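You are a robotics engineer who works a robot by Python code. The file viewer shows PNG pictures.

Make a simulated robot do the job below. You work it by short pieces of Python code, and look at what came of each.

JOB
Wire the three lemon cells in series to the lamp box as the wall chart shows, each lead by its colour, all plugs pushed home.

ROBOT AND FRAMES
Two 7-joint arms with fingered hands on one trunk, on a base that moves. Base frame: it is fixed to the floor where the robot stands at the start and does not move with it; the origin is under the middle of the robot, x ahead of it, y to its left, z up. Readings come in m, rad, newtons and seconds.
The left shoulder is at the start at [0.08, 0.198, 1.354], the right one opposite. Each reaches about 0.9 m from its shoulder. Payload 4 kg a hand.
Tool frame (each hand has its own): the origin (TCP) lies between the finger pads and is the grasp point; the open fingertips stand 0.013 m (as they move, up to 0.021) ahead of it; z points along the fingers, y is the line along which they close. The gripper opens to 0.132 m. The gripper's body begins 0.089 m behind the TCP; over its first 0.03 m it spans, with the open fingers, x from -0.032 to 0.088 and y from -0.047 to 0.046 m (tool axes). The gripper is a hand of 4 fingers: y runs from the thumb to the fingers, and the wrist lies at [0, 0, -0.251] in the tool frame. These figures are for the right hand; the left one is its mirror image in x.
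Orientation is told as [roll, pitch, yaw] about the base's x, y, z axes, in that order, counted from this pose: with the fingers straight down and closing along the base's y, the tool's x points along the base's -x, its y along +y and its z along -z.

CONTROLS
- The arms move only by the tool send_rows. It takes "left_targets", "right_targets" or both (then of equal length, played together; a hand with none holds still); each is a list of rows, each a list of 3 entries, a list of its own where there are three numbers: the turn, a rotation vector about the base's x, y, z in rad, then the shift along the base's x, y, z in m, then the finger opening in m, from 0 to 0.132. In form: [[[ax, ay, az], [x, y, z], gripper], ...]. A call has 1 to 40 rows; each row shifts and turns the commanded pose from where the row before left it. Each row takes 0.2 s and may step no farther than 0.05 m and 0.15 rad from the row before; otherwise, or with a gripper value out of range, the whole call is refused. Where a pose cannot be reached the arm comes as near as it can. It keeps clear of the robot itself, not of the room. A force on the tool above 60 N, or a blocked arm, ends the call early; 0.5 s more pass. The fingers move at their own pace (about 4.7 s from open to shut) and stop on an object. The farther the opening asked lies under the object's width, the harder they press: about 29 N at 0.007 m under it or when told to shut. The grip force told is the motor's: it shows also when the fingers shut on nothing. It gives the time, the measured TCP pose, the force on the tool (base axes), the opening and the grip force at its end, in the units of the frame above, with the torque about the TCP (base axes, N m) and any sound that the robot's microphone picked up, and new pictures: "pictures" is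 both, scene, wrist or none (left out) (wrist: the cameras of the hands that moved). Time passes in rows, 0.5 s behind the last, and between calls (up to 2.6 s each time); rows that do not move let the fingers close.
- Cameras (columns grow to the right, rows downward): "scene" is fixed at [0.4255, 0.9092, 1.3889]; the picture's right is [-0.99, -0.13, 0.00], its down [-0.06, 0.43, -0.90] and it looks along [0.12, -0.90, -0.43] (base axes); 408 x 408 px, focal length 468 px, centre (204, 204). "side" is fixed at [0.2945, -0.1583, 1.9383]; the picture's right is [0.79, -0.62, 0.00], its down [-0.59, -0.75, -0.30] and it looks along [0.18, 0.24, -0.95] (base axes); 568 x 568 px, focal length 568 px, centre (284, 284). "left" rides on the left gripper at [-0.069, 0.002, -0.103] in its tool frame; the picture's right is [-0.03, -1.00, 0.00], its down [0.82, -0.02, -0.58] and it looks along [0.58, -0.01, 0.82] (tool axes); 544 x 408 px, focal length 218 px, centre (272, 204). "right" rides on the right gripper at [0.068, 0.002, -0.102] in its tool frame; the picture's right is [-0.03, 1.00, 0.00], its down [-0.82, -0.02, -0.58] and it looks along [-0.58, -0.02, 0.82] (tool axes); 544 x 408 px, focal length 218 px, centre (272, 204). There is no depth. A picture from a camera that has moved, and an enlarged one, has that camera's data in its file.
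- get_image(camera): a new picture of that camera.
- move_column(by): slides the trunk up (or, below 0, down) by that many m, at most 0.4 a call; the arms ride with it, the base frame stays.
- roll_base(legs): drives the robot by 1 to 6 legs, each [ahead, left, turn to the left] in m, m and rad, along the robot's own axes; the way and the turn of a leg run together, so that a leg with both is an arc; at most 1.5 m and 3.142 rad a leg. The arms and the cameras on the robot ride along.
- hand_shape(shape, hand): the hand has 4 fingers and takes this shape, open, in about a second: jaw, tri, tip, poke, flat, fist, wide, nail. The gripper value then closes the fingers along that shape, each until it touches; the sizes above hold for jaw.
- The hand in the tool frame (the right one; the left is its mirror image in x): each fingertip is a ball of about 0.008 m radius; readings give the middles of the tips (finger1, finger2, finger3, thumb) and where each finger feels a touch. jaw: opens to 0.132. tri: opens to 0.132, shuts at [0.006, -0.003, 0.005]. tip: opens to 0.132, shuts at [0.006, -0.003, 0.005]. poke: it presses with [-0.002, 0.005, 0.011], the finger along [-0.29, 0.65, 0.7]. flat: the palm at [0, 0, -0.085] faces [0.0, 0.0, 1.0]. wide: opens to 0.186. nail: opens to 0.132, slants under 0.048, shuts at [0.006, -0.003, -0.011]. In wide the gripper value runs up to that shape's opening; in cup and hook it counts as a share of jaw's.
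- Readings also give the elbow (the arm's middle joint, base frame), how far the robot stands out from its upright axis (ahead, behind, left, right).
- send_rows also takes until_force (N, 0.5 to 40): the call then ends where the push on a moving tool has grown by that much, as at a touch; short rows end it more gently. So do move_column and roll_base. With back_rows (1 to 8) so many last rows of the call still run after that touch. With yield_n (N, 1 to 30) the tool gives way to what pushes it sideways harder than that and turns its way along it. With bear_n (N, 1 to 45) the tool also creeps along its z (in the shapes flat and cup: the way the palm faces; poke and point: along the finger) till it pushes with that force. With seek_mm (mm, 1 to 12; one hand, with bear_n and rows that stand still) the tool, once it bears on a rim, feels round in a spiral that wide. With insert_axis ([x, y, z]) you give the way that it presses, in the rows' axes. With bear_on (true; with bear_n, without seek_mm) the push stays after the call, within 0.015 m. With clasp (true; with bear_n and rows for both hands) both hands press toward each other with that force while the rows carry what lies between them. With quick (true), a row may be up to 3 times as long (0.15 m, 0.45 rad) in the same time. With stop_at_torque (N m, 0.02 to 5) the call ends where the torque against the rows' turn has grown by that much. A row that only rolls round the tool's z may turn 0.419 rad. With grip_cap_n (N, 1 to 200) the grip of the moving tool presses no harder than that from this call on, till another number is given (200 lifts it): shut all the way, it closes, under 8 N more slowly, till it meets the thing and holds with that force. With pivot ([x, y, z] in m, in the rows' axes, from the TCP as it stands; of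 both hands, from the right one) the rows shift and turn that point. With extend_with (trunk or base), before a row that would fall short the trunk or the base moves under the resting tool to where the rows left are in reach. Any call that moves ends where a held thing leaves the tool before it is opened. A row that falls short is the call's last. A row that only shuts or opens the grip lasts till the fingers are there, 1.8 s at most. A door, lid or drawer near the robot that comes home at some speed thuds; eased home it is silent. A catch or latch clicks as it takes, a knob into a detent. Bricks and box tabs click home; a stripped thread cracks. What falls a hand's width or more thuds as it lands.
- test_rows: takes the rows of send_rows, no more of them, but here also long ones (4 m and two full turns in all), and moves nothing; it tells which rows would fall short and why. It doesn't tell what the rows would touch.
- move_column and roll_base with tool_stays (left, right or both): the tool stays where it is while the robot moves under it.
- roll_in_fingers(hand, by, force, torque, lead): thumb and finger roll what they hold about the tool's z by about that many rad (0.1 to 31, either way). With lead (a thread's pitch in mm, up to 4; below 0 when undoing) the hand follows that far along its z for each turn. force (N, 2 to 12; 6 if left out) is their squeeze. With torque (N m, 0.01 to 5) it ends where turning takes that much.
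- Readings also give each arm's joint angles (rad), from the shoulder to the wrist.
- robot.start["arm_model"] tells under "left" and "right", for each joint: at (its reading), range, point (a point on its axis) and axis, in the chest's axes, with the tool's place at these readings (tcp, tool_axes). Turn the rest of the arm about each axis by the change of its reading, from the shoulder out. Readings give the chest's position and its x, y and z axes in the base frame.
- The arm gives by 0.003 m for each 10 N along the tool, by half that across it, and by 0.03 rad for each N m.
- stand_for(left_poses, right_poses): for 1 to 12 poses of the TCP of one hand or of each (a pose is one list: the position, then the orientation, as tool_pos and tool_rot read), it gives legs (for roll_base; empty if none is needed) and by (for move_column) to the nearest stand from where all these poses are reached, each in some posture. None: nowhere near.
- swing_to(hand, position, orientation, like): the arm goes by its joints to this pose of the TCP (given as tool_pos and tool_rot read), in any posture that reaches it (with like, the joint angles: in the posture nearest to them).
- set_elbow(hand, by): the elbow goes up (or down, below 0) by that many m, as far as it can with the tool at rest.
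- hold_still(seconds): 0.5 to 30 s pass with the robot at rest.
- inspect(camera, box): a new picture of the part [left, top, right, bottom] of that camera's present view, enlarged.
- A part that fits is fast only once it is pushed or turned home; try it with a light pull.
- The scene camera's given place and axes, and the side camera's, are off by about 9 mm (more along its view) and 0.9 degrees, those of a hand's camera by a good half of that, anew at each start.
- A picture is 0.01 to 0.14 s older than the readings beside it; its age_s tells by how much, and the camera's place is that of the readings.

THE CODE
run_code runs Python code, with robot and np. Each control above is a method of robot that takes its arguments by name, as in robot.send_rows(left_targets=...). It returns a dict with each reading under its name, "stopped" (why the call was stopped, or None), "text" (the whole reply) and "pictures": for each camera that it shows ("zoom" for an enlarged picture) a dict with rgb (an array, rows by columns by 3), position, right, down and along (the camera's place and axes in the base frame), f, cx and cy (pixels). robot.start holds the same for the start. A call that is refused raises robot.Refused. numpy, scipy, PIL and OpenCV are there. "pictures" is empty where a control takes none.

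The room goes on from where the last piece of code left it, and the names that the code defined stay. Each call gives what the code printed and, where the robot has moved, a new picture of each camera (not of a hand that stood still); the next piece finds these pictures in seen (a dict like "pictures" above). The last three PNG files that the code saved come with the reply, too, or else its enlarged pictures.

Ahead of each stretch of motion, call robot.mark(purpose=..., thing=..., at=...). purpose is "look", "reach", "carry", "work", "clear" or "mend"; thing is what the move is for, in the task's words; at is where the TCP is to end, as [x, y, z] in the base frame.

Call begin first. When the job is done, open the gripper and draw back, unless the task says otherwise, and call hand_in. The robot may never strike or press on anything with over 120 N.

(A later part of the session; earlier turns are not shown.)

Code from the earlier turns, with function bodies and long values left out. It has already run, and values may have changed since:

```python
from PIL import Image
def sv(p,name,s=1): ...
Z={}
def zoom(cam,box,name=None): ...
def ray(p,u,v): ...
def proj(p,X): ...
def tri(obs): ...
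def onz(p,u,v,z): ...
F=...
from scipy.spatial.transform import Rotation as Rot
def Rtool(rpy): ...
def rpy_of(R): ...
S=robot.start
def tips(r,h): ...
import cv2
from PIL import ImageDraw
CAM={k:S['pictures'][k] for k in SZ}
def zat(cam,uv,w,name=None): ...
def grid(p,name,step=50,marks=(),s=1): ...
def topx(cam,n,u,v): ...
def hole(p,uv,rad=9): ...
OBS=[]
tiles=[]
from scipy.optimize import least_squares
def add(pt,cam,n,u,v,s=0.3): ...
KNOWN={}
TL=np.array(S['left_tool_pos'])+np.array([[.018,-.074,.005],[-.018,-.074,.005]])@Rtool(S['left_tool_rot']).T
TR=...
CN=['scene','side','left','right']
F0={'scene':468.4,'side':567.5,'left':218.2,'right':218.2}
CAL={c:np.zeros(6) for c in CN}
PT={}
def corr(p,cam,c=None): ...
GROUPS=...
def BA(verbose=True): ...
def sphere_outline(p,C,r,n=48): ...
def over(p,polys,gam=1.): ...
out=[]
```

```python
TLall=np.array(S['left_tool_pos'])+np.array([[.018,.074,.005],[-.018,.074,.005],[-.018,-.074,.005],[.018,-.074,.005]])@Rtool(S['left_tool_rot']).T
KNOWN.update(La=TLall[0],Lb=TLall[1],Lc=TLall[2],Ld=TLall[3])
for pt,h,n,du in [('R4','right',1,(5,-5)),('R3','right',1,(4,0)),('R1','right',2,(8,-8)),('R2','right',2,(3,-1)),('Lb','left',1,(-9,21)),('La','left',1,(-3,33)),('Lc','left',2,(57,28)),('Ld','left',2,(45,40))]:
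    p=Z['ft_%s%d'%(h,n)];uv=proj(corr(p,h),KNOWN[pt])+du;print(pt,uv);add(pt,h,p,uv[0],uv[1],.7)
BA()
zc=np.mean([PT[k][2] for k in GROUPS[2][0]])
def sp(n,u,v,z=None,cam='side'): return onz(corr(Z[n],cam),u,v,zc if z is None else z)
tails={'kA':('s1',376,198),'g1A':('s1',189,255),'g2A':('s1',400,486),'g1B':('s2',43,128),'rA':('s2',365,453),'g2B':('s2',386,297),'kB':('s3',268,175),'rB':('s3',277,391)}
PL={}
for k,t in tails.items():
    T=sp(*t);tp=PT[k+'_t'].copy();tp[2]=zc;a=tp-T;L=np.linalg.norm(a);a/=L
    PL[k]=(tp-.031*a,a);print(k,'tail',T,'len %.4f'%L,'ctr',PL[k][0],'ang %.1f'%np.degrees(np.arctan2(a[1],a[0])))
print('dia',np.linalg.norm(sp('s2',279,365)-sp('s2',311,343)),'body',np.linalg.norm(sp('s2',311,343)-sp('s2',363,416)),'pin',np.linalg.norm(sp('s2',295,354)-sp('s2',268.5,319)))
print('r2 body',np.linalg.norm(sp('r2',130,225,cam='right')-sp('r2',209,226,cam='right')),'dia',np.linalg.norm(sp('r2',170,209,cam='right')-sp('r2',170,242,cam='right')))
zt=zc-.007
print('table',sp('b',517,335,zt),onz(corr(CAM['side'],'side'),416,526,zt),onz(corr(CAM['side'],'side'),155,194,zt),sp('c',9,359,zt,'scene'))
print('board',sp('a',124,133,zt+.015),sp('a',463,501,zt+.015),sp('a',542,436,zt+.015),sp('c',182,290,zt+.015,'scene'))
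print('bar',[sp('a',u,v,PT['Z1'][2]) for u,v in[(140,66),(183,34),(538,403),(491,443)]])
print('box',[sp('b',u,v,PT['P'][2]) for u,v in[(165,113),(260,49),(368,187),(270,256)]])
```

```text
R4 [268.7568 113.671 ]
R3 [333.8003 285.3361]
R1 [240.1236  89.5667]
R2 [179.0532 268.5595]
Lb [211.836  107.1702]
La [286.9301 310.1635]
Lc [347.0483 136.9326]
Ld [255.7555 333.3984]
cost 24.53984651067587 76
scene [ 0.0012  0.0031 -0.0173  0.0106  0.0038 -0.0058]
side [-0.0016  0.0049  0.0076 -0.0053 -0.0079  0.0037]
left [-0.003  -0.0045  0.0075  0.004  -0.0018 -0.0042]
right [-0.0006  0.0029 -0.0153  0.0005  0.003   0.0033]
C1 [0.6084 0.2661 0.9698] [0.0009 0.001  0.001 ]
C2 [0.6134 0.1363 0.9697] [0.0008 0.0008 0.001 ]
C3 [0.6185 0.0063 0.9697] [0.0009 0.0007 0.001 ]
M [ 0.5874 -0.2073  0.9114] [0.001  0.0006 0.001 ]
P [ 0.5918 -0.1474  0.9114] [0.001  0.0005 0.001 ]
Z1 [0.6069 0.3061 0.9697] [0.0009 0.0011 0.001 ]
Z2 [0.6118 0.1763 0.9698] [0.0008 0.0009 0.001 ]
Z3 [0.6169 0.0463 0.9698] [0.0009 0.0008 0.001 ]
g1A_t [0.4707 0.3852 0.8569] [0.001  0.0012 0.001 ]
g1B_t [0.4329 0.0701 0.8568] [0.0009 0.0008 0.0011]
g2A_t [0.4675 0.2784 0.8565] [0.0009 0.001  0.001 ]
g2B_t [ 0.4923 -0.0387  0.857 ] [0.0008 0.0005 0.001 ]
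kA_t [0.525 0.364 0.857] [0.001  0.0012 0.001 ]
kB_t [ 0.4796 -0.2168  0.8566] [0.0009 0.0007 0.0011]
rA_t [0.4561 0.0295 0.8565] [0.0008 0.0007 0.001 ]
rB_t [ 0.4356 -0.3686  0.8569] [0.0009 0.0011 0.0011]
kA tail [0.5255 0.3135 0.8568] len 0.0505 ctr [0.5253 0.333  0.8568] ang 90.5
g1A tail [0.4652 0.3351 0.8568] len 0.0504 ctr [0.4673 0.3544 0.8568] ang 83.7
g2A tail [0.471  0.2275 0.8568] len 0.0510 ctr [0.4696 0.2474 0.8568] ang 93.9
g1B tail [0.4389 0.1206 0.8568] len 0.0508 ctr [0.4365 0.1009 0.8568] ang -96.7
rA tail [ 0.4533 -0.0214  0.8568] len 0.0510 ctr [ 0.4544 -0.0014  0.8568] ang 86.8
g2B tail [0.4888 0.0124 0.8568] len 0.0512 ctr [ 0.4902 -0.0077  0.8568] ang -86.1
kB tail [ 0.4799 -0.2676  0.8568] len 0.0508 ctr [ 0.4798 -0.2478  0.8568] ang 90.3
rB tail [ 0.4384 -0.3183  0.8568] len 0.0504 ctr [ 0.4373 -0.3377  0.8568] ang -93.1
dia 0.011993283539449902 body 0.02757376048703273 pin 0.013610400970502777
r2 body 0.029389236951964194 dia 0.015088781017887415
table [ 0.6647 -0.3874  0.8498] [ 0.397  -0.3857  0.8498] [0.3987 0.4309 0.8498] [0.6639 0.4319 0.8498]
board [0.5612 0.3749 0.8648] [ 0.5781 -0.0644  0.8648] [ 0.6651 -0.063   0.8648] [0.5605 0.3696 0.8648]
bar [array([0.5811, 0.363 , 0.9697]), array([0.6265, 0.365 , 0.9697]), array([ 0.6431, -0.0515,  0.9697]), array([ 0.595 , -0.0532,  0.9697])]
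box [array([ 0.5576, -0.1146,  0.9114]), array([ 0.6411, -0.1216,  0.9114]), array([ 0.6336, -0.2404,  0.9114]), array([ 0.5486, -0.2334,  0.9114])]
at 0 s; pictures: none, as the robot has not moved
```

```python
for k in PL: PL[k]=(PL[k][0],PL[k][1])
sd=corr(CAM['side'],'side');sc=corr(CAM['scene'],'scene');rc=corr(CAM['right'],'right');lc=corr(CAM['left'],'left')
print('chart corners',tri([(sd,494,317),(sc,160,145)]),tri([(sd,295,105),(sc,90,234)]))
print('floor/wall right',onz(rc,207,60,0),onz(rc,195,10,0),onz(lc,470,108,0),onz(sd,400,497,0))
o,d=ray(sc,177,150);print('corner', o+d*(0.685-o[0])/d[0])
AM=robot.start['arm_model']
def fk(h,q,chest=np.array([.0016,.0008,1.3525]),full=False):
    m=AM[h];R=np.eye(3);t=np.zeros(3);pts=[];axs=[]
    for i in range(7):
        p=np.array(m['point'][i]);a=np.array(m['axis'][i]);a=a/np.linalg.norm(a)
        pts.append(R@p+t+chest);axs.append(R@a)
        th=q[i]-m['at'][i];K=np.array([[0,-a[2],a[1]],[a[2],0,-a[0]],[-a[1],a[0],0]])
        Ri=np.eye(3)+np.sin(th)*K+(1-np.cos(th))*K@K
        t=R@(p-Ri@p)+t;R=R@Ri
    P=R@np.array(m['tcp'])+t+chest;RR=R@np.array(m['tool_axes']).T
    return (P,RR,np.array(pts),np.array(axs)) if full else (P,RR)
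def ik(h,P,R,q0,chest,it=60):
    q=np.array(q0,float);rg=np.array(AM[h]['range']);mid=rg.mean(1);w=(rg[:,1]-rg[:,0])/2
    for _ in range(it):
        p,r,pts,axs=fk(h,q,chest,True)
        e=np.concatenate([P-p,.3*Rot.from_matrix(R@r.T).as_rotvec()])
        J=np.vstack([np.cross(axs,p-pts).T,.3*axs.T])
        Jp=J.T@np.linalg.inv(J@J.T+1e-4*np.eye(6))
        dq=Jp@e+(np.eye(7)-np.linalg.pinv(J)@J)@(-.1*((q-mid)/w)**7)
        dq*=min(1,.3/np.abs(dq).max());q=np.clip(q+dq,rg[:,0],rg[:,1])
    return q,np.linalg.norm(e)
EZ=np.array([0,0,1.])
def frame(h,z,c):
    x=c if h=='right' else -c
    return np.array([x,np.cross(z,x),z]).T
def Rpick(h,a,th):
    th=np.radians(th);return frame(h,a*np.sin(th)-EZ*np.cos(th),a*np.cos(th)+EZ*np.sin(th))
def Rins(h,az,th):
    th=np.radians(th);u=np.array([np.cos(np.radians(az)),np.sin(np.radians(az)),0])
    return frame(h,u*np.cos(th)-EZ*np.sin(th),-u*np.sin(th)-EZ*np.cos(th))
def follow(h,q,poses,chest):
    P,R=fk(h,q,chest)
    for nm,P1,R1 in poses:
        rv=Rot.from_matrix(R1@R.T).as_rotvec();em=0
        for s in np.linspace(0,1,9)[1:]:
            q,e=ik(h,P+(P1-P)*s,Rot.from_rotvec(rv*s).as_matrix()@R,q,chest,15);em=max(em,e)
        pts=fk(h,q,chest,True)[2]
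        print('  ',h,nm,q.round(2),'err %.3f %.3f'%(e,em),'elb',pts[3].round(2),'wr',pts[5].round(2));P,R=P1,R1
    return q
for by,dz in[(0,-.1),(.15,-.05)]:
    ch=np.array([.0016,.0008+by,1.3525+dz]);print(by,dz)
    up=EZ*.02;th=40
    h='right';follow(h,S['right_joint angles'],[x for pl,so,az,t in[('rB','P',20,th),('rA','C3',20,th),('g2B','Z3',20,th),('g1B','Z2',20,th),('kB','M',0,30)] for x in[(pl,PL[pl][0],Rpick(h,PL[pl][1],t)),(so,PT[so]+up,Rins(h,az,t))]],ch)
    h='left';follow(h,S['left_joint angles'],[('v',np.array([.38,.45,.98]),Rpick(h,np.array([0,-1.,0]),0)),('v',np.array([.42,.38,.98]),Rpick(h,np.array([-1,0.,0]),0))]+[x for pl,so,az,t in[('g2A','C2',-20,th),('g1A','C1',-20,th),('kA','Z1',-20,th)] for x in[(pl,PL[pl][0],Rpick(h,PL[pl][1],t)),(so,PT[so]+up,Rins(h,az,t))]],ch)
```

```text
chart corners (array([ 0.6832, -0.1923,  1.0304]), [0.005719145996217536, 0.005719145996217665]) (array([0.678 , 0.3138, 1.0442]), [0.000177240528026486, 0.00017724052802661386])
floor/wall right [ 0.3199 -0.3991  0.    ] [ 0.1611 -0.4133  0.    ] [ 0.2324 -0.424   0.    ] [ 0.497 -0.469  0.   ]
corner [ 0.685  -0.4599  0.9271]
0 -0.1
   right rB [-0.06 -0.55  1.38  0.95  1.61  2.26 -0.86] err 0.000 0.013 elb [ 0.14 -0.19  1.02] wr [ 0.45 -0.18  1.05]
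   right P [ 0.05 -0.12  0.43  1.91  2.86  1.68  0.75] err 0.030 0.030 elb [ 0.15 -0.2   0.94] wr [ 0.41 -0.21  1.09]
   right rA [-0.09  0.11  0.07  1.92  2.86  2.4   2.69] err 0.037 0.037 elb [ 0.16 -0.19  0.93] wr [ 0.44 -0.16  1.05]
   right C3 [-0.37  0.2   0.29  1.88  2.56  1.81  1.02] err 0.000 0.000 elb [ 0.22 -0.15  0.96] wr [ 0.44 -0.06  1.15]
   right g2B [-0.72  0.34  1.01  0.21  1.53  2.56 -0.49] err 0.000 0.000 elb [ 0.25 -0.05  1.09] wr [0.48 0.15 1.05]
   right Z3 [-0.46 -0.05  0.84  1.45  2.56  1.63  1.17] err 0.000 0.000 elb [ 0.2  -0.14  0.99] wr [ 0.44 -0.02  1.15]
   right g1B [-0.89  0.85  0.46  0.11  1.63  2.66 -0.17] err 0.000 0.000 elb [0.27 0.03 1.13] wr [0.46 0.26 1.05]
   right Z2 [-0.72  0.21  0.72  1.21  2.39  1.57  1.43] err 0.000 0.000 elb [ 0.22 -0.07  1.02] wr [0.43 0.11 1.15]
   right kB [ 0.41 -0.19  1.23  0.77  2.56  2.65  1.79] err 0.000 0.000 elb [ 0.2  -0.25  1.03] wr [ 0.48 -0.37  1.07]
   right M [ 0.03 -0.38  0.57  1.89  2.84  1.22  1.2 ] err 0.000 0.000 elb [ 0.09 -0.2   0.94] wr [ 0.37 -0.21  1.06]
   left v [ 0.69 -0.51  1.66  0.63  1.38 -2.86  0.71] err 0.171 0.171 elb [0.15 0.25 1.07] wr [0.38 0.45 1.1 ]
   left v [ 0.48 -0.64  1.66  0.66  1.43 -2.86 -0.59] err 0.229 0.229 elb [0.13 0.23 1.06] wr [0.41 0.37 1.06]
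   left g2A [-0.27 -0.34  1.39  0.65  0.24 -2.43 -2.04] err 0.000 0.136 elb [0.18 0.17 1.04] wr [0.48 0.09 1.05]
   left C2 [ 0.01 -0.4   1.2   1.37  0.76 -1.61 -1.4 ] err 0.000 0.000 elb [0.16 0.2  1.01] wr [0.43 0.2  1.15]
   left g1A [-0.01 -0.42  1.12  1.17  0.04 -2.15 -2.66] err 0.000 0.000 elb [0.15 0.2  0.99] wr [0.45 0.19 1.05]
   left C1 [ 0.37 -0.35  1.24  1.24  1.06 -1.72 -1.64] err 0.000 0.000 elb [0.17 0.23 1.02] wr [0.43 0.33 1.15]
   left kA [-0.06 -0.12  1.12  0.76  0.06 -2.2  -2.44] err 0.000 0.000 elb [0.22 0.19 1.03] wr [0.53 0.17 1.05]
   left Z1 [ 0.47 -0.31  1.27  1.15  1.13 -1.74 -1.72] err 0.000 0.000 elb [0.18 0.25 1.03] wr [0.43 0.37 1.15]
0.15 -0.05
   right rB [ 0.34 -0.39  1.17  0.89  1.92  1.77 -0.83] err 0.000 0.000 elb [ 0.16 -0.07  1.05] wr [ 0.45 -0.18  1.05]
   right P [0.48 0.08 0.12 1.91 2.86 1.76 0.34] err 0.133 0.133 elb [ 0.15 -0.09  0.98] wr [ 0.4  -0.21  1.1 ]
   right rA [0.31 0.11 0.06 1.75 2.78 2.66 2.07] err 0.000 0.062 elb [ 0.16 -0.07  0.98] wr [ 0.45 -0.16  1.05]
   right C3 [0.03 0.15 0.09 2.03 2.86 1.73 0.75] err 0.015 0.015 elb [ 0.18 -0.05  0.98] wr [ 0.44 -0.06  1.15]
   right g2B [-0.47 -0.08  0.96  0.78  1.53  2.43 -0.68] err 0.000 0.000 elb [0.2  0.02 1.06] wr [0.48 0.15 1.05]
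   right Z3 [-0.08 -0.08  0.51  1.77  2.86  1.63  0.86] err 0.002 0.002 elb [ 0.17 -0.04  1.  ] wr [ 0.44 -0.02  1.15]
   right g1B [-0.69  0.09  1.16  0.21  1.6   2.57 -0.31] err 0.000 0.000 elb [0.22 0.07 1.12] wr [0.46 0.26 1.05]
   right Z2 [-0.42 -0.14  0.77  1.49  2.65  1.49  1.21] err 0.000 0.000 elb [ 0.18 -0.    1.02] wr [0.43 0.11 1.15]
   right kB [0.68 0.28 0.76 0.61 2.53 2.58 1.51] err 0.000 0.000 elb [ 0.24 -0.18  1.09] wr [ 0.48 -0.37  1.07]
   right M [ 0.52 -0.03  0.05  2.02  2.86  1.31  0.69] err 0.154 0.154 elb [ 0.11 -0.06  0.97] wr [ 0.36 -0.21  1.07]
   left v [ 0.33 -0.86  1.66  1.15  1.32 -2.86  0.99] err 0.067 0.067 elb [0.1  0.35 1.1 ] wr [0.38 0.45 1.18]
   left v [ 0.1  -0.71  1.66  1.03  1.3  -2.86 -0.37] err 0.048 0.066 elb [0.13 0.35 1.11] wr [0.42 0.38 1.19]
   left g2A [-0.58  0.04  1.15  0.3   0.38 -2.46 -1.62] err 0.000 0.039 elb [0.23 0.25 1.11] wr [0.48 0.09 1.05]
   left C2 [-0.39 -0.35  1.17  1.19  0.34 -1.33 -1.15] err 0.000 0.000 elb [0.16 0.31 1.06] wr [0.43 0.2  1.15]
   left g1A [-0.39 -0.36  1.24  0.75  0.13 -2.26 -2.15] err 0.000 0.000 elb [0.17 0.31 1.07] wr [0.45 0.19 1.05]
   left C1 [-0.04 -0.47  1.16  1.35  0.66 -1.42 -1.46] err 0.000 0.000 elb [0.14 0.34 1.05] wr [0.43 0.33 1.15]
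   left kA [-0.38  0.06  1.04  0.46  0.16 -2.26 -2.01] err 0.000 0.000 elb [0.24 0.28 1.09] wr [0.53 0.17 1.05]
   left Z1 [ 0.07 -0.49  1.2   1.32  0.75 -1.44 -1.56] err 0.000 0.000 elb [0.14 0.35 1.05] wr [0.43 0.37 1.15]
at 0 s; pictures: none, as the robot has not moved
```

```python
from scipy.optimize import minimize
def best(h,P,R,q0,chest):
    rg=np.array(AM[h]['range']);q,e=ik(h,P,R,q0,chest,30)
    def eq(x):
        p,r=fk(h,x[:7],chest);return np.concatenate([P-p,.3*Rot.from_matrix(R@r.T).as_rotvec()])
    s=minimize(lambda x:-x[7],np.append(q,0),constraints=[{'type':'eq','fun':eq},{'type':'ineq','fun':lambda x:np.concatenate([x[:7]-rg[:,0]-x[7],rg[:,1]-x[:7]-x[7]])}],method='SLSQP',options={'maxiter':40})
    return s.x[7] if np.linalg.norm(eq(s.x))<1e-3 else -9,s.x[:7]
up=EZ*.02
cases=[('right','rB',PL['rB'][0],Rpick('right',PL['rB'][1],45),[0,-.5,1.3,.9,1.6,2.2,-.8]),
('right','P0',PT['P']+up,Rins('right',0,45),[0,-.3,.8,1.5,2.4,1.7,.8]),
('right','P-15',PT['P']+up,Rins('right',-15,45),[0,-.3,.8,1.5,2.4,1.7,.8]),
('right','rA35',PL['rA'][0],Rpick('right',PL['rA'][1],35),[0,-.3,1,1.2,2.6,2.4,2.5]),
('right','rA45',PL['rA'][0],Rpick('right',PL['rA'][1],45),[0,-.3,1,1.2,2.6,2.4,2.5]),
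('right','C3',PT['C3']+up,Rins('right',0,35),[-.4,0,.8,1.5,2.4,1.7,1]),
('right','g2B',PL['g2B'][0],Rpick('right',PL['g2B'][1],35),[-.7,.3,1,.3,1.5,2.5,-.5]),
('right','Z3',PT['Z3']+up,Rins('right',15,35),[-.4,0,.8,1.5,2.4,1.7,1]),
('right','g1B',PL['g1B'][0],Rpick('right',PL['g1B'][1],35),[-.7,.3,1,.3,1.5,2.5,-.5]),
('right','Z2',PT['Z2']+up,Rins('right',15,35),[-.7,0,.8,1.5,2.4,1.7,1]),
('right','kB',PL['kB'][0],Rpick('right',PL['kB'][1],28),[.4,-.2,1.2,.8,2.5,2.6,1.8]),
('right','M',PT['M']+up,Rins('right',-15,28),[0,-.3,.8,1.5,2.4,1.7,.8]),
('left','g2A',PL['g2A'][0],Rpick('left',PL['g2A'][1],35),[-.2,-.3,1.3,.7,.2,-2.4,-2]),
('left','g1A',PL['g1A'][0],Rpick('left',PL['g1A'][1],35),[-.2,-.3,1.3,.7,.2,-2.4,-2]),
('left','C1',PT['C1']+up,Rins('left',-15,35),[.3,-.3,1.2,1.2,1,-1.7,-1.6]),
]
for h,n,P,R,q0 in cases:
    o=[best(h,P,R,q0,np.array([.0016,.0008,1.3525+dz])) for dz in(0,-.05,-.1,-.15)]
    print(h,n,[round(float(x[0]),2) for x in o],o[2][1].round(2))
```

```text
right rB [0.78, 0.65, 0.51, 0.37] [-0.1  -0.44  1.15  1.11  1.45  2.35 -0.94]
right P0 [0.25, 0.33, 0.42, 0.52] [-0.15  0.15  0.03  2.14  2.44  1.87  1.08]
right P-15 [0.56, 0.62, 0.69, 0.77] [-0.28 -0.01  0.4   1.87  2.17  1.88  1.37]
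right rA35 [-0.19, -0.08, 0.06, 0.18] [-0.14  0.28 -0.21  2.08  2.8   2.51  2.65]
right rA45 [-0.41, -0.33, -0.23, -0.12] [-0.05  0.23 -0.21  2.04  3.1   2.33  2.71]
right C3 [0.6, 0.64, 0.7, 0.77] [-0.55  0.21  0.25  1.86  2.16  1.74  1.43]
right g2B [0.53, 0.41, 0.29, 0.16] [-0.7   0.26  1.05  0.32  1.57  2.58 -0.54]
right Z3 [0.32, 0.37, 0.44, 0.52] [-0.51  0.34 -0.02  2.02  2.42  1.68  1.24]
right g1B [-1042900731941.99, 0.31, 0.15, -0.01] [-0.87  0.67  0.66  0.18  1.62  2.71 -0.25]
right Z2 [0.54, 0.57, 0.61, 0.67] [-0.77  0.44  0.16  1.61  2.25  1.59  1.51]
right kB [0.28, 0.28, 0.28, 0.15] [ 0.4  -0.22  1.31  0.71  2.58  2.58  1.84]
right M [0.54, 0.5, 0.5, 0.54] [-0.16 -0.17  0.22  2.06  2.36  1.31  1.61]
left g2A [0.67, 0.52, 0.36, 0.2] [-0.23 -0.33  1.3   0.83  0.36 -2.5  -2.04]
left g1A [0.31, 0.35, 0.39, 0.39] [ 0.04 -0.03  0.4   1.72  0.31 -2.47 -2.61]
left C1 [0.94, 0.93, 0.89, 0.86] [ 0.35 -0.18  0.77  1.67  1.02 -1.7  -1.52]
at 0 s; pictures: none, as the robot has not moved
```

```python
robot.mark(purpose='reach',thing="red lead's right plug",at=PL['rB'][0].round(3).tolist())
r=robot.move_column(by=-0.07)
r=robot.hand_shape(shape='tip',hand='right')
print(r['text']);LAST=r
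```

```text
time_s: 2.3
left_tool_pos: [0.3537, 0.4858, 0.9153]
left_tool_rot: [-0.002, 0.001, 0.001]
left_force: [-0.4, -0.4, -0.1]
left_torque: [0.04, 0.06, 0.02]
left_opening: 0.1317
left_gripper_force: 0.1
left_shape: jaw
left_fingertips: [[-0.0173, 0.0736, 0.0055], [0.0177, 0.0743, 0.0047], [0.0178, -0.074, 0.0051], [-0.0175, -0.0741, 0.0054]]
left_joint angles: [0.813, -0.377, 1.44, 0.916, 1.075, -2.615, 1.834]
left_elbow: [0.1489, 0.2752, 1.0802]
right_tool_pos: [0.3682, -0.1286, 0.9167]
right_tool_rot: [-0.001, 0.002, -0.001]
right_force: [0.0, -0.8, -0.9]
right_torque: [-0.01, 0.01, 0.01]
right_opening: 0.1321
right_gripper_force: 0.0
right_shape: tip
right_fingertips: [[0.0177, 0.0738, 0.0049], [-0.018, 0.0731, 0.0048], [-0.018, -0.074, 0.0045], [0.0188, -0.0745, 0.0054]]
right_joint angles: [-0.236, -0.82, 1.466, 1.407, 1.873, 2.831, 0.539]
right_elbow: [0.0837, -0.1991, 1.058]
trunk travel left (down, up): [-0.693, 0.147]
robot x, y, heading: [0.0005, -0.0, 0.0]
stands out: [0.449, 0.275, 0.57, 0.291]
chest position: [0.0016, 0.001, 1.2864]
chest axes: [[1.0, 0.0, -0.0011], [0.0, 1.0, -0.0007], [0.0011, 0.0007, 1.0]]
at 2 s; pictures: scene, right, left, side
```

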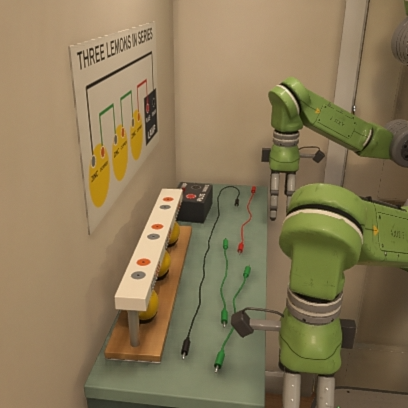

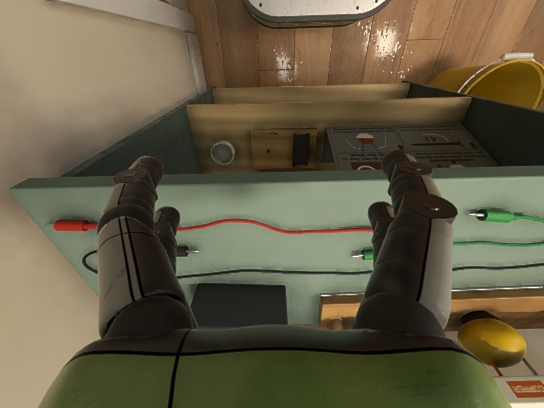

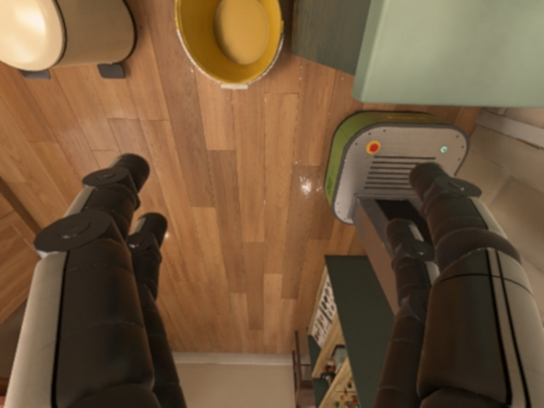

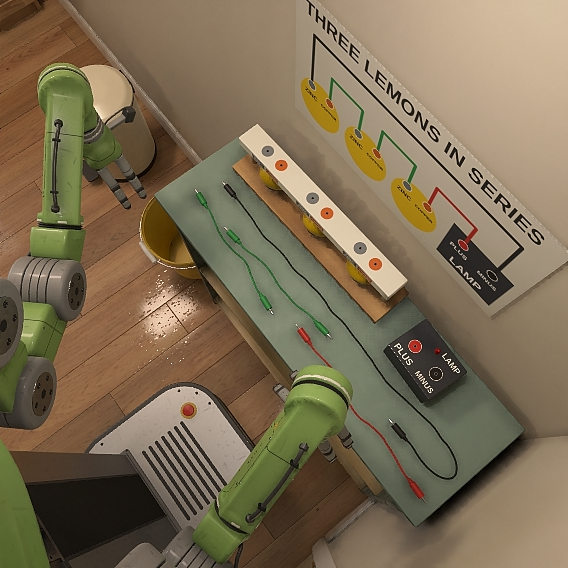

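```python
from scipy.interpolate import PchipInterpolator
from scipy.spatial.transform import Slerp
def pose(h,r=None):
    r=r or LAST;return np.array(r[h+'_tool_pos']),Rtool(r[h+'_tool_rot'])
GR={'left':.132,'right':.132}
def mkrows(h,way,g=None,n=None,vmax=.03,wmax=.125,start=None):
    """way: list of (P,R); smooth path from the present pose"""
    P0,R0_=start or pose(h)
    Ps=np.array([P0]+[w[0] for w in way]);Rs=Rot.from_matrix(np.array([R0_]+[w[1] for w in way]))
    seg=np.array([max(np.linalg.norm(Ps[i+1]-Ps[i])/vmax,(Rs[i+1]*Rs[i].inv()).magnitude()/wmax,1e-3) for i in range(len(way))])
    if len(way)>1: seg=np.maximum(seg,1.5)
    t=np.concatenate([[0],np.cumsum(seg)])
    if n is None: n=max(3,int(np.ceil(t[-1]))+3)
    k=min(4,max(1,n//2));v=np.minimum(1,np.minimum(np.arange(1,n+1),np.arange(n,0,-1))/k)
    s=np.concatenate([[0],np.cumsum(v)])/v.sum()*t[-1];s[-1]=t[-1];s=np.clip(s,0,t[-1])
    Pi=PchipInterpolator(t,Ps)(s);Ri=Slerp(t,Rs)(s)
    gs=[GR[h] if g is None else g]*n if not callable(g) else [g(i,n) for i in range(n)]
    return [[(Ri[i+1]*Ri[i].inv()).as_rotvec().tolist(),(Pi[i+1]-Pi[i]).tolist(),float(gs[i])] for i in range(n)]
def brief(r,hs):
    print('t',r['time_s'],'stopped:',r['stopped'])
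    for h in hs: print(h,'pos',r[h+'_tool_pos'],'rot',r[h+'_tool_rot'],'F',r[h+'_force'],'T',r[h+'_torque'],'open',r[h+'_opening'],'grip',r[h+'_gripper_force'],'\n  tips',r[h+'_fingertips'],'\n  q',r[h+'_joint angles'])
    known=set(S.keys())
    for l in r['text'].split('\n'):
        if l.split(':')[0] not in known: print('  >',l)
def send(left=None,right=None,**kw):
    global LAST
    a={}
    if left: a['left_targets']=left;GR['left']=left[-1][2]
    if right: a['right_targets']=right;GR['right']=right[-1][2]
    r=robot.send_rows(**a,**kw);LAST=r
    brief(r,[h for h,x in(('left',left),('right',right)) if x]);return r
def test(left=None,right=None):
    a={}
    if left: a['left_targets']=left
    if right: a['right_targets']=right
    t=robot.test_rows(**a)['text'];print('TEST',t);return t
PIN={'right':np.array([.006,-.003,.005]),'left':np.array([-.006,-.003,.005])}
c,a=PL['rB'];R=Rpick('right',a,35)
rows=mkrows('right',[(c-R@PIN['right']+EZ*.05,R)],g=.036)
print(len(rows));t=test(right=rows)
```

```text
16
TEST every row is in reach
right fingertips at the last pose, as now bent (base frame): [[0.357, -0.344, 0.914], [0.359, -0.314, 0.894], [0.507, -0.322, 0.894], [0.505, -0.352, 0.914]]
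at 2 s; pictures: scene, side
```

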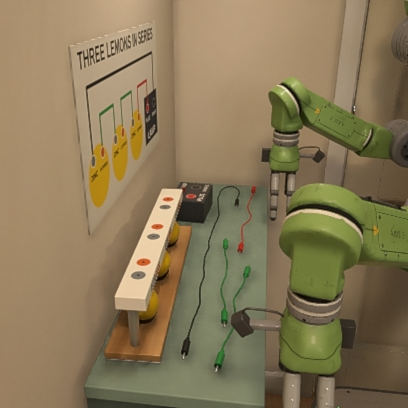

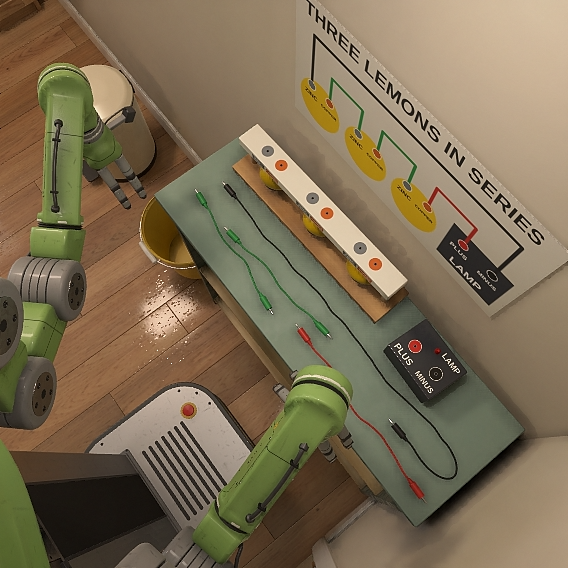

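```python
r=send(right=rows)
zat('scene',proj(sc,pose('right')[0]+[0,.03,.03]),100,'h1')
zat('side',proj(sd,pose('right')[0]),120,'h2')
```

```text
t 6.2 stopped: None
right pos [0.433, -0.3301, 0.9084] rot [0.01, 0.608, 1.519] F [0.3, 0.8, 0.5] T [0.01, 0.0, -0.02] open 0.0361 grip 0.0 
  tips [[0.0178, 0.0257, 0.0051], [-0.0176, 0.0257, 0.006], [-0.0179, -0.0259, 0.005], [0.0175, -0.0257, 0.0051]] 
  q [-0.028, -0.618, 1.522, 0.939, 1.646, 2.339, -0.962]
  > right joints allow a turn about the tool's z of: [4.538, -2.094]
at 6 s; pictures: scene, right, side, h1.png, h2.png
```

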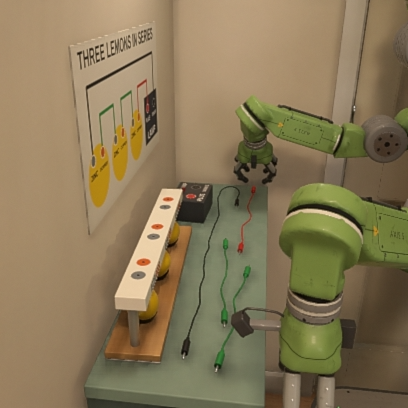

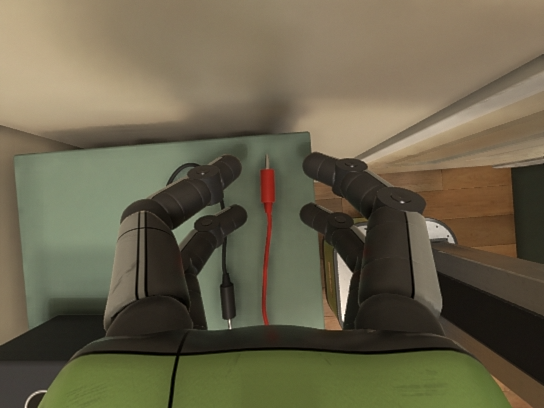

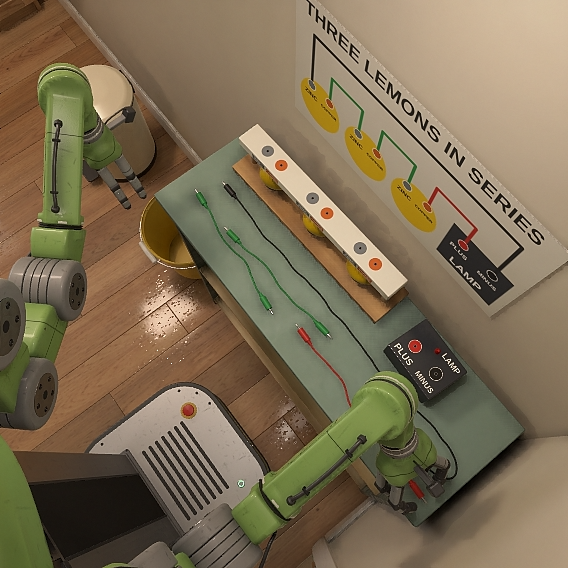

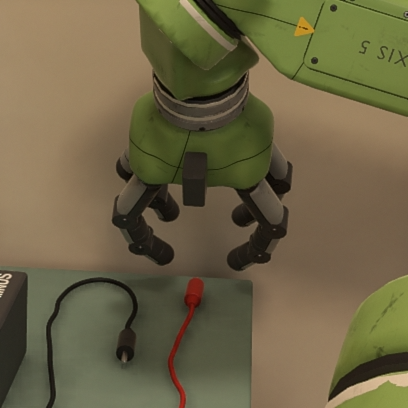

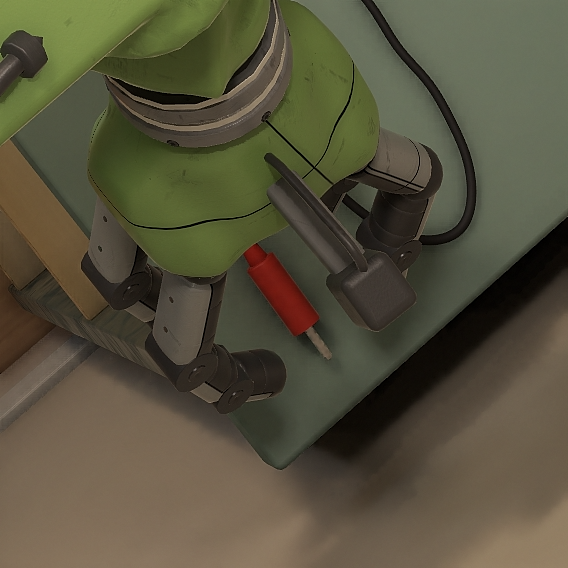

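```python
def now(cam):
    p=robot.get_image(camera=cam)['pictures'][cam];CAM[cam]=p;return corr(p,cam)
def ztile(cam,Xs,names,w=92,out='t',half=100,mag=2,gam=.8):
    c=now(cam);tl=[]
    for X,n in zip(Xs,names):
        p=zat(cam,proj(c,X),w);Z[n]=p;uv=proj(corr(p,cam),X);u0,v0=int(uv[0])-half,int(uv[1])-half
        im=Image.fromarray((255*(p['rgb']/255.)**gam).astype(np.uint8)).crop((u0,v0,u0+2*half,v0+2*half)).resize((2*half*mag,)*2,Image.BICUBIC)
        d=ImageDraw.Draw(im);u,v=(uv-[u0,v0])*mag;d.ellipse([u-2,v-2,u+2,v+2],outline=(0,255,255));d.text((4,4),n,fill=(255,255,0))
        TO[n]=(u0,v0,mag,2*half*mag*(len(tl)%3),2*half*mag*(len(tl)//3),cam);tl.append(np.array(im))
    while len(tl)>3 and len(tl)%3: tl.append(tl[0]*0)
    sv(np.vstack([np.hstack(tl[i:i+3]) for i in range(0,len(tl),3)]),out+'.png')
TO={}
def tuv(n,U,V):
    u0,v0,m,ox,oy,cam=TO[n];return u0+(U-ox)/m,v0+(V-oy)/m
def addt(pt,n,U,V,s=.3): add(pt,TO[n][5],n,*tuv(n,U,V),s)
def tob(n,U,V): return (corr(Z[n],TO[n][5]),)+tuv(n,U,V)
ztile('right',[PT['rB_t']+[0,.008,0],PT['kB_t']-[0,.01,0],PT['kB_t']-[0,.04,0]],['v1a','v1b','v1c'])
ch=np.array(LAST['chest position'])
def Rp(h,a): return frame(h,-EZ,-a)
def Ri(h,az): return frame(h,np.array([np.cos(np.radians(az)),np.sin(np.radians(az)),0]),EZ)
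PIN={'right':np.array([-.018,0,.005]),'left':np.array([.018,0,.005])}
up=EZ*.04
h='right'
for az in(-30,-10,15):
  follow(h,LAST['right_joint angles'],[('kB',PL['kB'][0],Rp(h,PL['kB'][1])),('M',PT['M']+up,Ri(h,az)),('rA',PL['rA'][0],Rp(h,PL['rA'][1])),('P',PT['P']+up,Ri(h,az))],ch)
```

```text
right kB [ 0.12 -0.36  1.32  0.89  2.26  2.35 -1.01] err 0.000 0.000 elb [ 0.18 -0.21  1.06] wr [ 0.48 -0.25  1.11]
   right M [-0.38 -0.48  0.77  1.29  1.3   1.06 -0.31] err 0.000 0.000 elb [ 0.09 -0.2   0.98] wr [ 0.37 -0.08  0.95]
   right rA [-0.48 -0.23  1.19  0.91  2.24  2.39 -0.36] err 0.000 0.000 elb [ 0.19 -0.14  1.05] wr [ 0.45 -0.    1.11]
   right P [-0.54 -0.49  1.04  0.94  1.18  1.25 -0.26] err 0.000 0.000 elb [ 0.12 -0.18  1.01] wr [ 0.37 -0.02  0.95]
   right kB [ 0.12 -0.36  1.32  0.89  2.26  2.35 -1.01] err 0.000 0.000 elb [ 0.18 -0.21  1.06] wr [ 0.48 -0.25  1.11]
   right M [-0.13 -0.5   0.49  1.65  1.7   0.36 -0.32] err 0.000 0.000 elb [ 0.04 -0.2   0.97] wr [ 0.34 -0.16  0.95]
   right rA [-0.48 -0.19  1.1   0.99  2.2   2.45 -0.41] err 0.000 0.000 elb [ 0.19 -0.14  1.04] wr [ 0.45 -0.    1.11]
   right P [-0.34 -0.59  0.78  1.39  1.44  0.6  -0.18] err 0.000 0.000 elb [ 0.06 -0.21  0.98] wr [ 0.34 -0.1   0.95]
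   right kB [ 0.12 -0.36  1.32  0.89  2.26  2.35 -1.01] err 0.000 0.000 elb [ 0.18 -0.21  1.06] wr [ 0.48 -0.25  1.11]
   right M [ 0.39 -0.7   0.82  1.81  2.86  0.87 -2.96] err 0.439 0.439 elb [ 0.03 -0.18  0.99] wr [ 0.31 -0.29  1.06]
   right rA [-0.48 -0.16  1.01  1.08  2.15  2.51 -0.45] err 0.000 0.166 elb [ 0.19 -0.14  1.03] wr [ 0.45 -0.    1.11]
   right P [ 0.05 -0.92  1.41  0.87  2.24 -0.43 -0.48] err 0.000 0.000 elb [ 0.06 -0.2   1.05] wr [ 0.35 -0.21  0.95]
at 6 s; pictures: t.png
```

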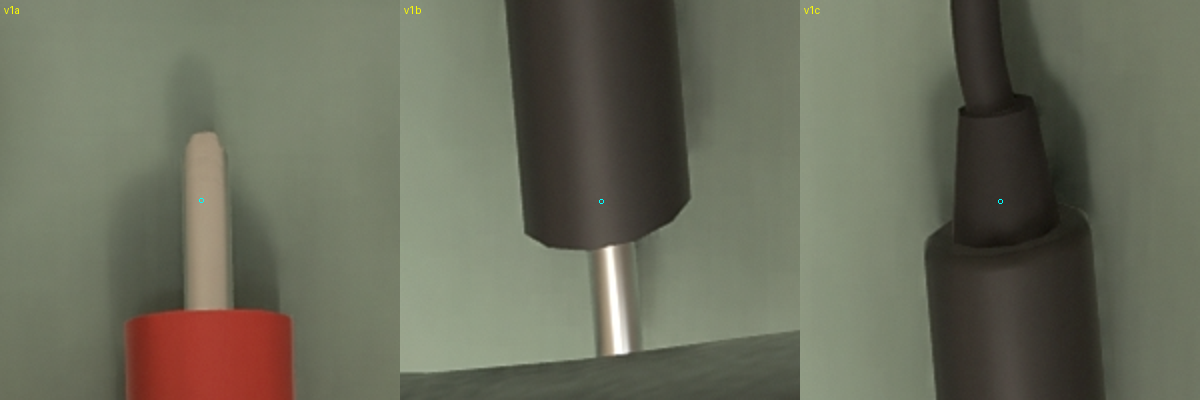

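```python
TC=[np.array([.397,-.3857,.85]),np.array([.6647,-.3874,.85]),np.array([.5486,-.2334,.911])]
ztile('right',TC,['v1d','v1e','v1f'],out='t1',gam=.6)
ztile('side',TC,['sd1','sd2','sd3'],out='t2',gam=.6)
ztile('scene',TC,['sc1','sc2','sc3'],w=68,out='t3',gam=.6)
print(CAM['right']['position'],CAM['right']['along'])
P,R=pose('right');print(R.T@(CAM['right']['position']-P),R.T@CAM['right']['along'])
P,R=pose('right',S);print(R.T@(S['pictures']['right']['position']-P),R.T@S['pictures']['right']['along'])
```

```text
[ 0.4324 -0.3266  1.0321] [ 0.0079  0.0108 -0.9999]
[ 0.0678  0.0018 -0.1035] [-0.5804 -0.0155  0.8142]
[ 0.0696  0.002  -0.1   ] [-0.5795 -0.0163  0.8148]
at 6 s; pictures: t1.png, t2.png, t3.png
```

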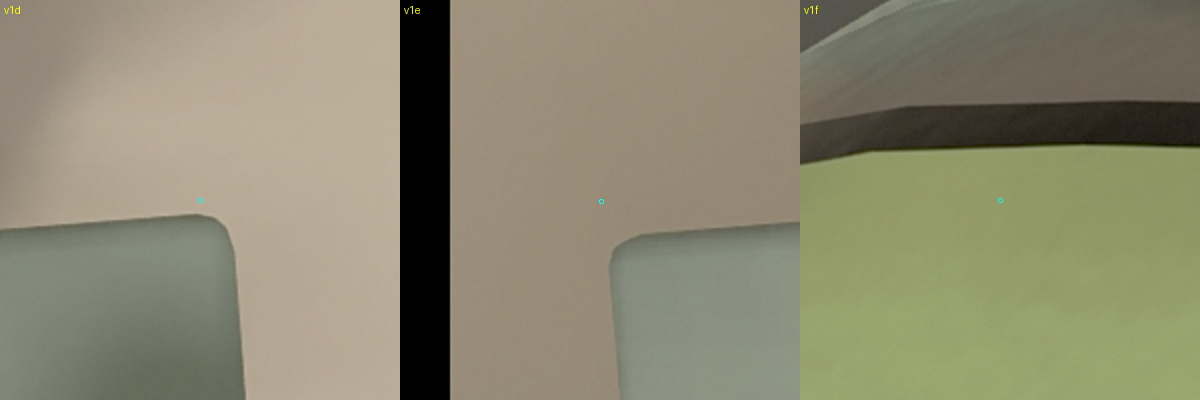

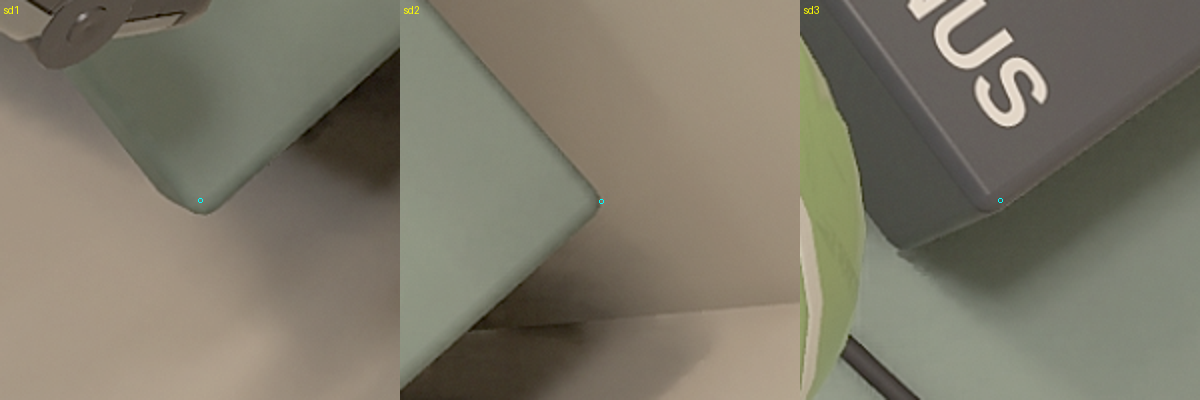

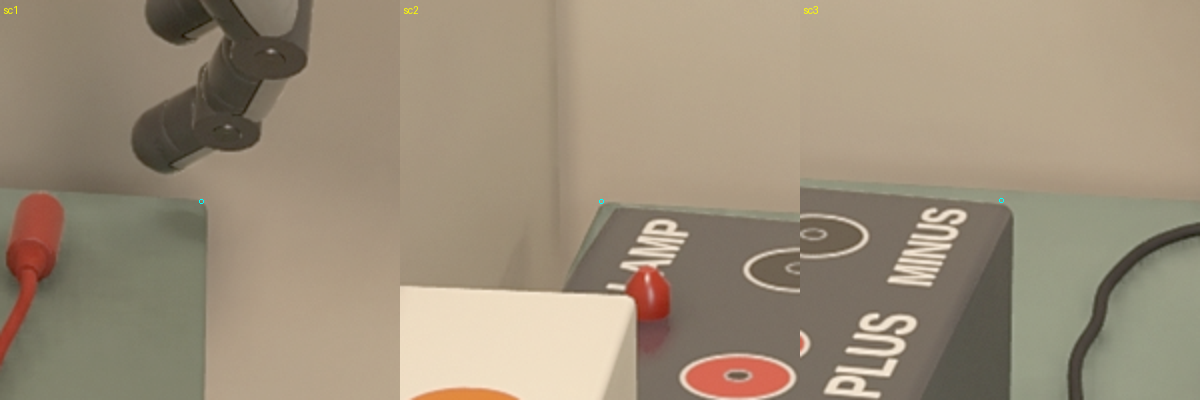

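```python
g=robot.get_image(camera='right');print(g['text']);print([k for k in g])
print(LAST['pictures'].keys(), {k:v for k,v in seen['right'].items() if k!='rgb'})
for rr in(S,LAST):
    p,R=fk('right',rr['right_joint angles'],np.zeros(3));A=np.array(rr['chest axes']).T
    print(A@p+rr['chest position'],rr['right_tool_pos'],rpy_of(A@R),rr['right_tool_rot'],rr['chest position'])
P,R=pose('left',S);print(R.T@(S['pictures']['left']['position']-P))
g=robot.get_image(camera='left')
P,R=pose('left');print(R.T@(g['pictures']['left']['position']-P))
```

```text
taken
['stopped', 'text', 'taken', 'pictures']
dict_keys([]) {'position': array([ 0.4324, -0.3266,  1.0321]), 'right': array([-0.9971,  0.0748, -0.007 ]), 'down': array([0.0748, 0.9971, 0.0113]), 'along': array([ 0.0079,  0.0108, -0.9999]), 'f': 218.2, 'cx': 272.0, 'cy': 204.0, 'age_s': 0.044}
[ 0.3657 -0.1292  0.9863] [0.367, -0.1285, 0.9875] [-0.0008 -0.0007 -0.0011] [0.001, 0.002, -0.001] [0.0016, 0.0008, 1.3525]
[ 0.4318 -0.3307  0.9099] [0.433, -0.3301, 0.9084] [0.0075 0.6041 1.5211] [0.01, 0.608, 1.519] [0.002, 0.0003, 1.2818]
[-0.0692  0.0026 -0.103 ]
[-0.0692  0.0021 -0.1035]
at 6 s; pictures: none, as the robot has not moved
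```

```python
addt('rB_t','v1a',203,132,.3);addt('kB_t','v1b',621,404,.6)
addt('T1','v1d',232,212,1);addt('T2','v1e',608,237,1);addt('T1','sd1',203,214,.6);addt('T2','sd2',605,203,.5);addt('T1','sc1',207,201,.5);addt('T2','sc2',601,201,.5)
import inspect as _i
VS=np.array([.0007]*3+[.0015]*3)
def BA(verbose=True,show=None):
    names=sorted({o[0] for o in OBS if o[0] not in KNOWN})
    for n in names:
        if n not in PT:
            ob=[(corr(o[2],o[1]),o[3],o[4]) for o in OBS if o[0]==n]
            PT[n]=tri(ob)[0] if len(ob)>1 else onz(*ob[0],.85)
    keys=[(o[1],)+tuple(np.round(o[2]['position'],4)) for o in OBS]
    views=sorted({k for k in keys if k[0] in('left','right')})
    vi={v:i for i,v in enumerate(views)}
    x0=np.concatenate([CAL[c] for c in CN]+[PT[n] for n in names]+[np.zeros(6*len(views))])
    n0=24+3*len(names)
    def res(x,det=False):
        C={c:x[6*i:6*i+6] for i,c in enumerate(CN)};P={n:x[24+3*i:27+3*i] for i,n in enumerate(names)};P.update(KNOWN)
        V=x[n0:].reshape(-1,6);r=[];cache={}
        for (pt,cam,p,u,v,s),key in zip(OBS,keys):
            if key not in cache: cache[key]=corr(p,cam,C[cam]+(V[vi[key]] if key in vi else 0))
            q=cache[key];d=P[pt]-q['position'];w=d@q['along']
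            e=np.array([p['cx']+p['f']*(d@q['right'])/w-u,p['cy']+p['f']*(d@q['down'])/w-v])*F0[cam]/p['f']
            if det and np.abs(e/s).max()>2: print('res',pt,cam,e)
            r+=list(e/s)
        for c in CN:
            k=1 if c in('scene','side') else .6
            r+=list(C[c]/(k*np.array([.005,.005,.015,.009,.009,.009])))
        r+=list((V/VS).ravel())
        if det: print(V)
        for g,s in GROUPS:
            z=np.array([P[n][2] for n in g if n in P]);r+=list((z-z.mean())/s)
        for n,i,val,s in ABS: r.append((P[n][i]-val)/s)
        return np.array(r)
    sol=least_squares(res,x0,x_scale=.01,loss='soft_l1',f_scale=2.)
    x=sol.x;sd_=np.sqrt(np.diag(np.linalg.pinv(sol.jac.T@sol.jac)))
    for i,c in enumerate(CN): CAL[c]=x[6*i:6*i+6]
    for i,n in enumerate(names): PT[n]=x[24+3*i:27+3*i]
    if verbose:
        res(x,True);print('cost',sol.cost,len(sol.fun)-len(x))
        for c in CN: print(c,CAL[c])
        for i,n in enumerate(names):
            if show is None or n in show: print(n,PT[n],sd_[24+3*i:27+3*i])
ABS=[]
BA()
```

```text
[[-0.0001 -0.0002  0.      0.0003 -0.0001 -0.0003]
 [-0.      0.001  -0.0006 -0.0007  0.0004  0.0001]
 [-0.     -0.0008  0.0005  0.001  -0.0001  0.0002]]
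cost 23.24400385465627 86
scene [ 0.0006  0.003  -0.0159  0.0105  0.005  -0.0069]
side [ 0.0002  0.0055  0.0092 -0.005  -0.0101  0.0046]
left [-0.0029 -0.0043  0.0075  0.0044 -0.0019 -0.0044]
right [-0.0007  0.0021 -0.0147  0.003   0.0039  0.0033]
C1 [0.6078 0.2658 0.9697] [0.0009 0.001  0.0009]
C2 [0.6127 0.1361 0.9697] [0.0008 0.0008 0.0009]
C3 [0.6177 0.0063 0.9697] [0.0008 0.0007 0.0009]
M [ 0.5864 -0.2068  0.9115] [0.0008 0.0005 0.001 ]
P [ 0.5908 -0.147   0.9115] [0.0008 0.0005 0.001 ]
T1 [ 0.395  -0.3863  0.8504] [0.0009 0.0012 0.0021]
T2 [ 0.6635 -0.3869  0.8496] [0.0015 0.0012 0.0016]
Z1 [0.6063 0.3057 0.9697] [0.0009 0.001  0.0009]
Z2 [0.6112 0.1761 0.9697] [0.0008 0.0008 0.0009]
Z3 [0.6161 0.0463 0.9697] [0.0008 0.0007 0.0009]
g1A_t [0.4702 0.3849 0.8574] [0.001  0.0012 0.001 ]
g1B_t [0.4323 0.0702 0.8573] [0.0008 0.0008 0.0011]
g2A_t [0.4669 0.2782 0.857 ] [0.0009 0.001  0.0009]
g2B_t [ 0.4915 -0.0385  0.8574] [0.0007 0.0005 0.0009]
kA_t [0.5244 0.3638 0.8575] [0.001  0.0012 0.001 ]
kB_t [ 0.4786 -0.2159  0.8575] [0.0007 0.0006 0.001 ]
rA_t [0.4554 0.0297 0.857 ] [0.0007 0.0007 0.001 ]
rB_t [ 0.435  -0.3675  0.8574] [0.0007 0.0009 0.001 ]
at 6 s; pictures: none, as the robot has not moved
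```

```python
CT={'right':np.array([.0683,.002,-.102]),'left':np.array([-.069,.0022,-.103])}
def est(h):
    P,R=pose(h);now(h);P2=CAM[h]['position']-R@CT[h]
    return (P+P2)/2,R
zc=np.mean([PT[k][2] for k in GROUPS[2][0]]);ZT=zc-.0061
for k,t in tails.items():
    T=sp(*t);tp=PT[k+'_t'].copy();tp[2]=zc;a=tp-T;a/=np.linalg.norm(a);PL[k]=(tp-.033*a,a)
h='right';c,a=PL['kB'];R=Rp(h,a);Pg=c-R@PIN[h];Pg[2]=ZT+.013
robot.mark(purpose='reach',thing="black lead's right plug",at=Pg.round(3).tolist())
rows=mkrows(h,[(Pg+EZ*.018,R)],g=.028,start=est(h))
if 'every row' in test(right=rows): r=send(right=rows)
print(Pg,est(h)[0])
ztile('right',[PT['kB_t'],c,c-a*.018],['v2a','v2b','v2c'],w=136,half=133,mag=2,gam=.6)
```

```text
TEST every row is in reach
right fingertips at the last pose, as now bent (base frame): [[0.452, -0.286, 0.876], [0.452, -0.25, 0.876], [0.504, -0.249, 0.877], [0.504, -0.285, 0.877]]
t 8.1 stopped: None
right pos [0.4772, -0.2664, 0.882] rot [-0.004, 0.005, 1.572] F [0.3, 0.4, -0.5] T [0.01, -0.01, 0.01] open 0.0281 grip 0.2 
  tips [[0.0176, 0.0219, 0.0054], [-0.0184, 0.0224, 0.0046], [-0.0185, -0.0226, 0.0059], [0.0179, -0.022, 0.0054]] 
  q [0.175, -0.374, 1.4, 0.874, 2.204, 2.435, -1.115]
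  > right joints allow a turn about the tool's z of: [4.363, -1.92]
[ 0.479  -0.2669  0.8642] [ 0.4772 -0.2671  0.8813]
at 8 s; pictures: scene, right, side, t.png
```

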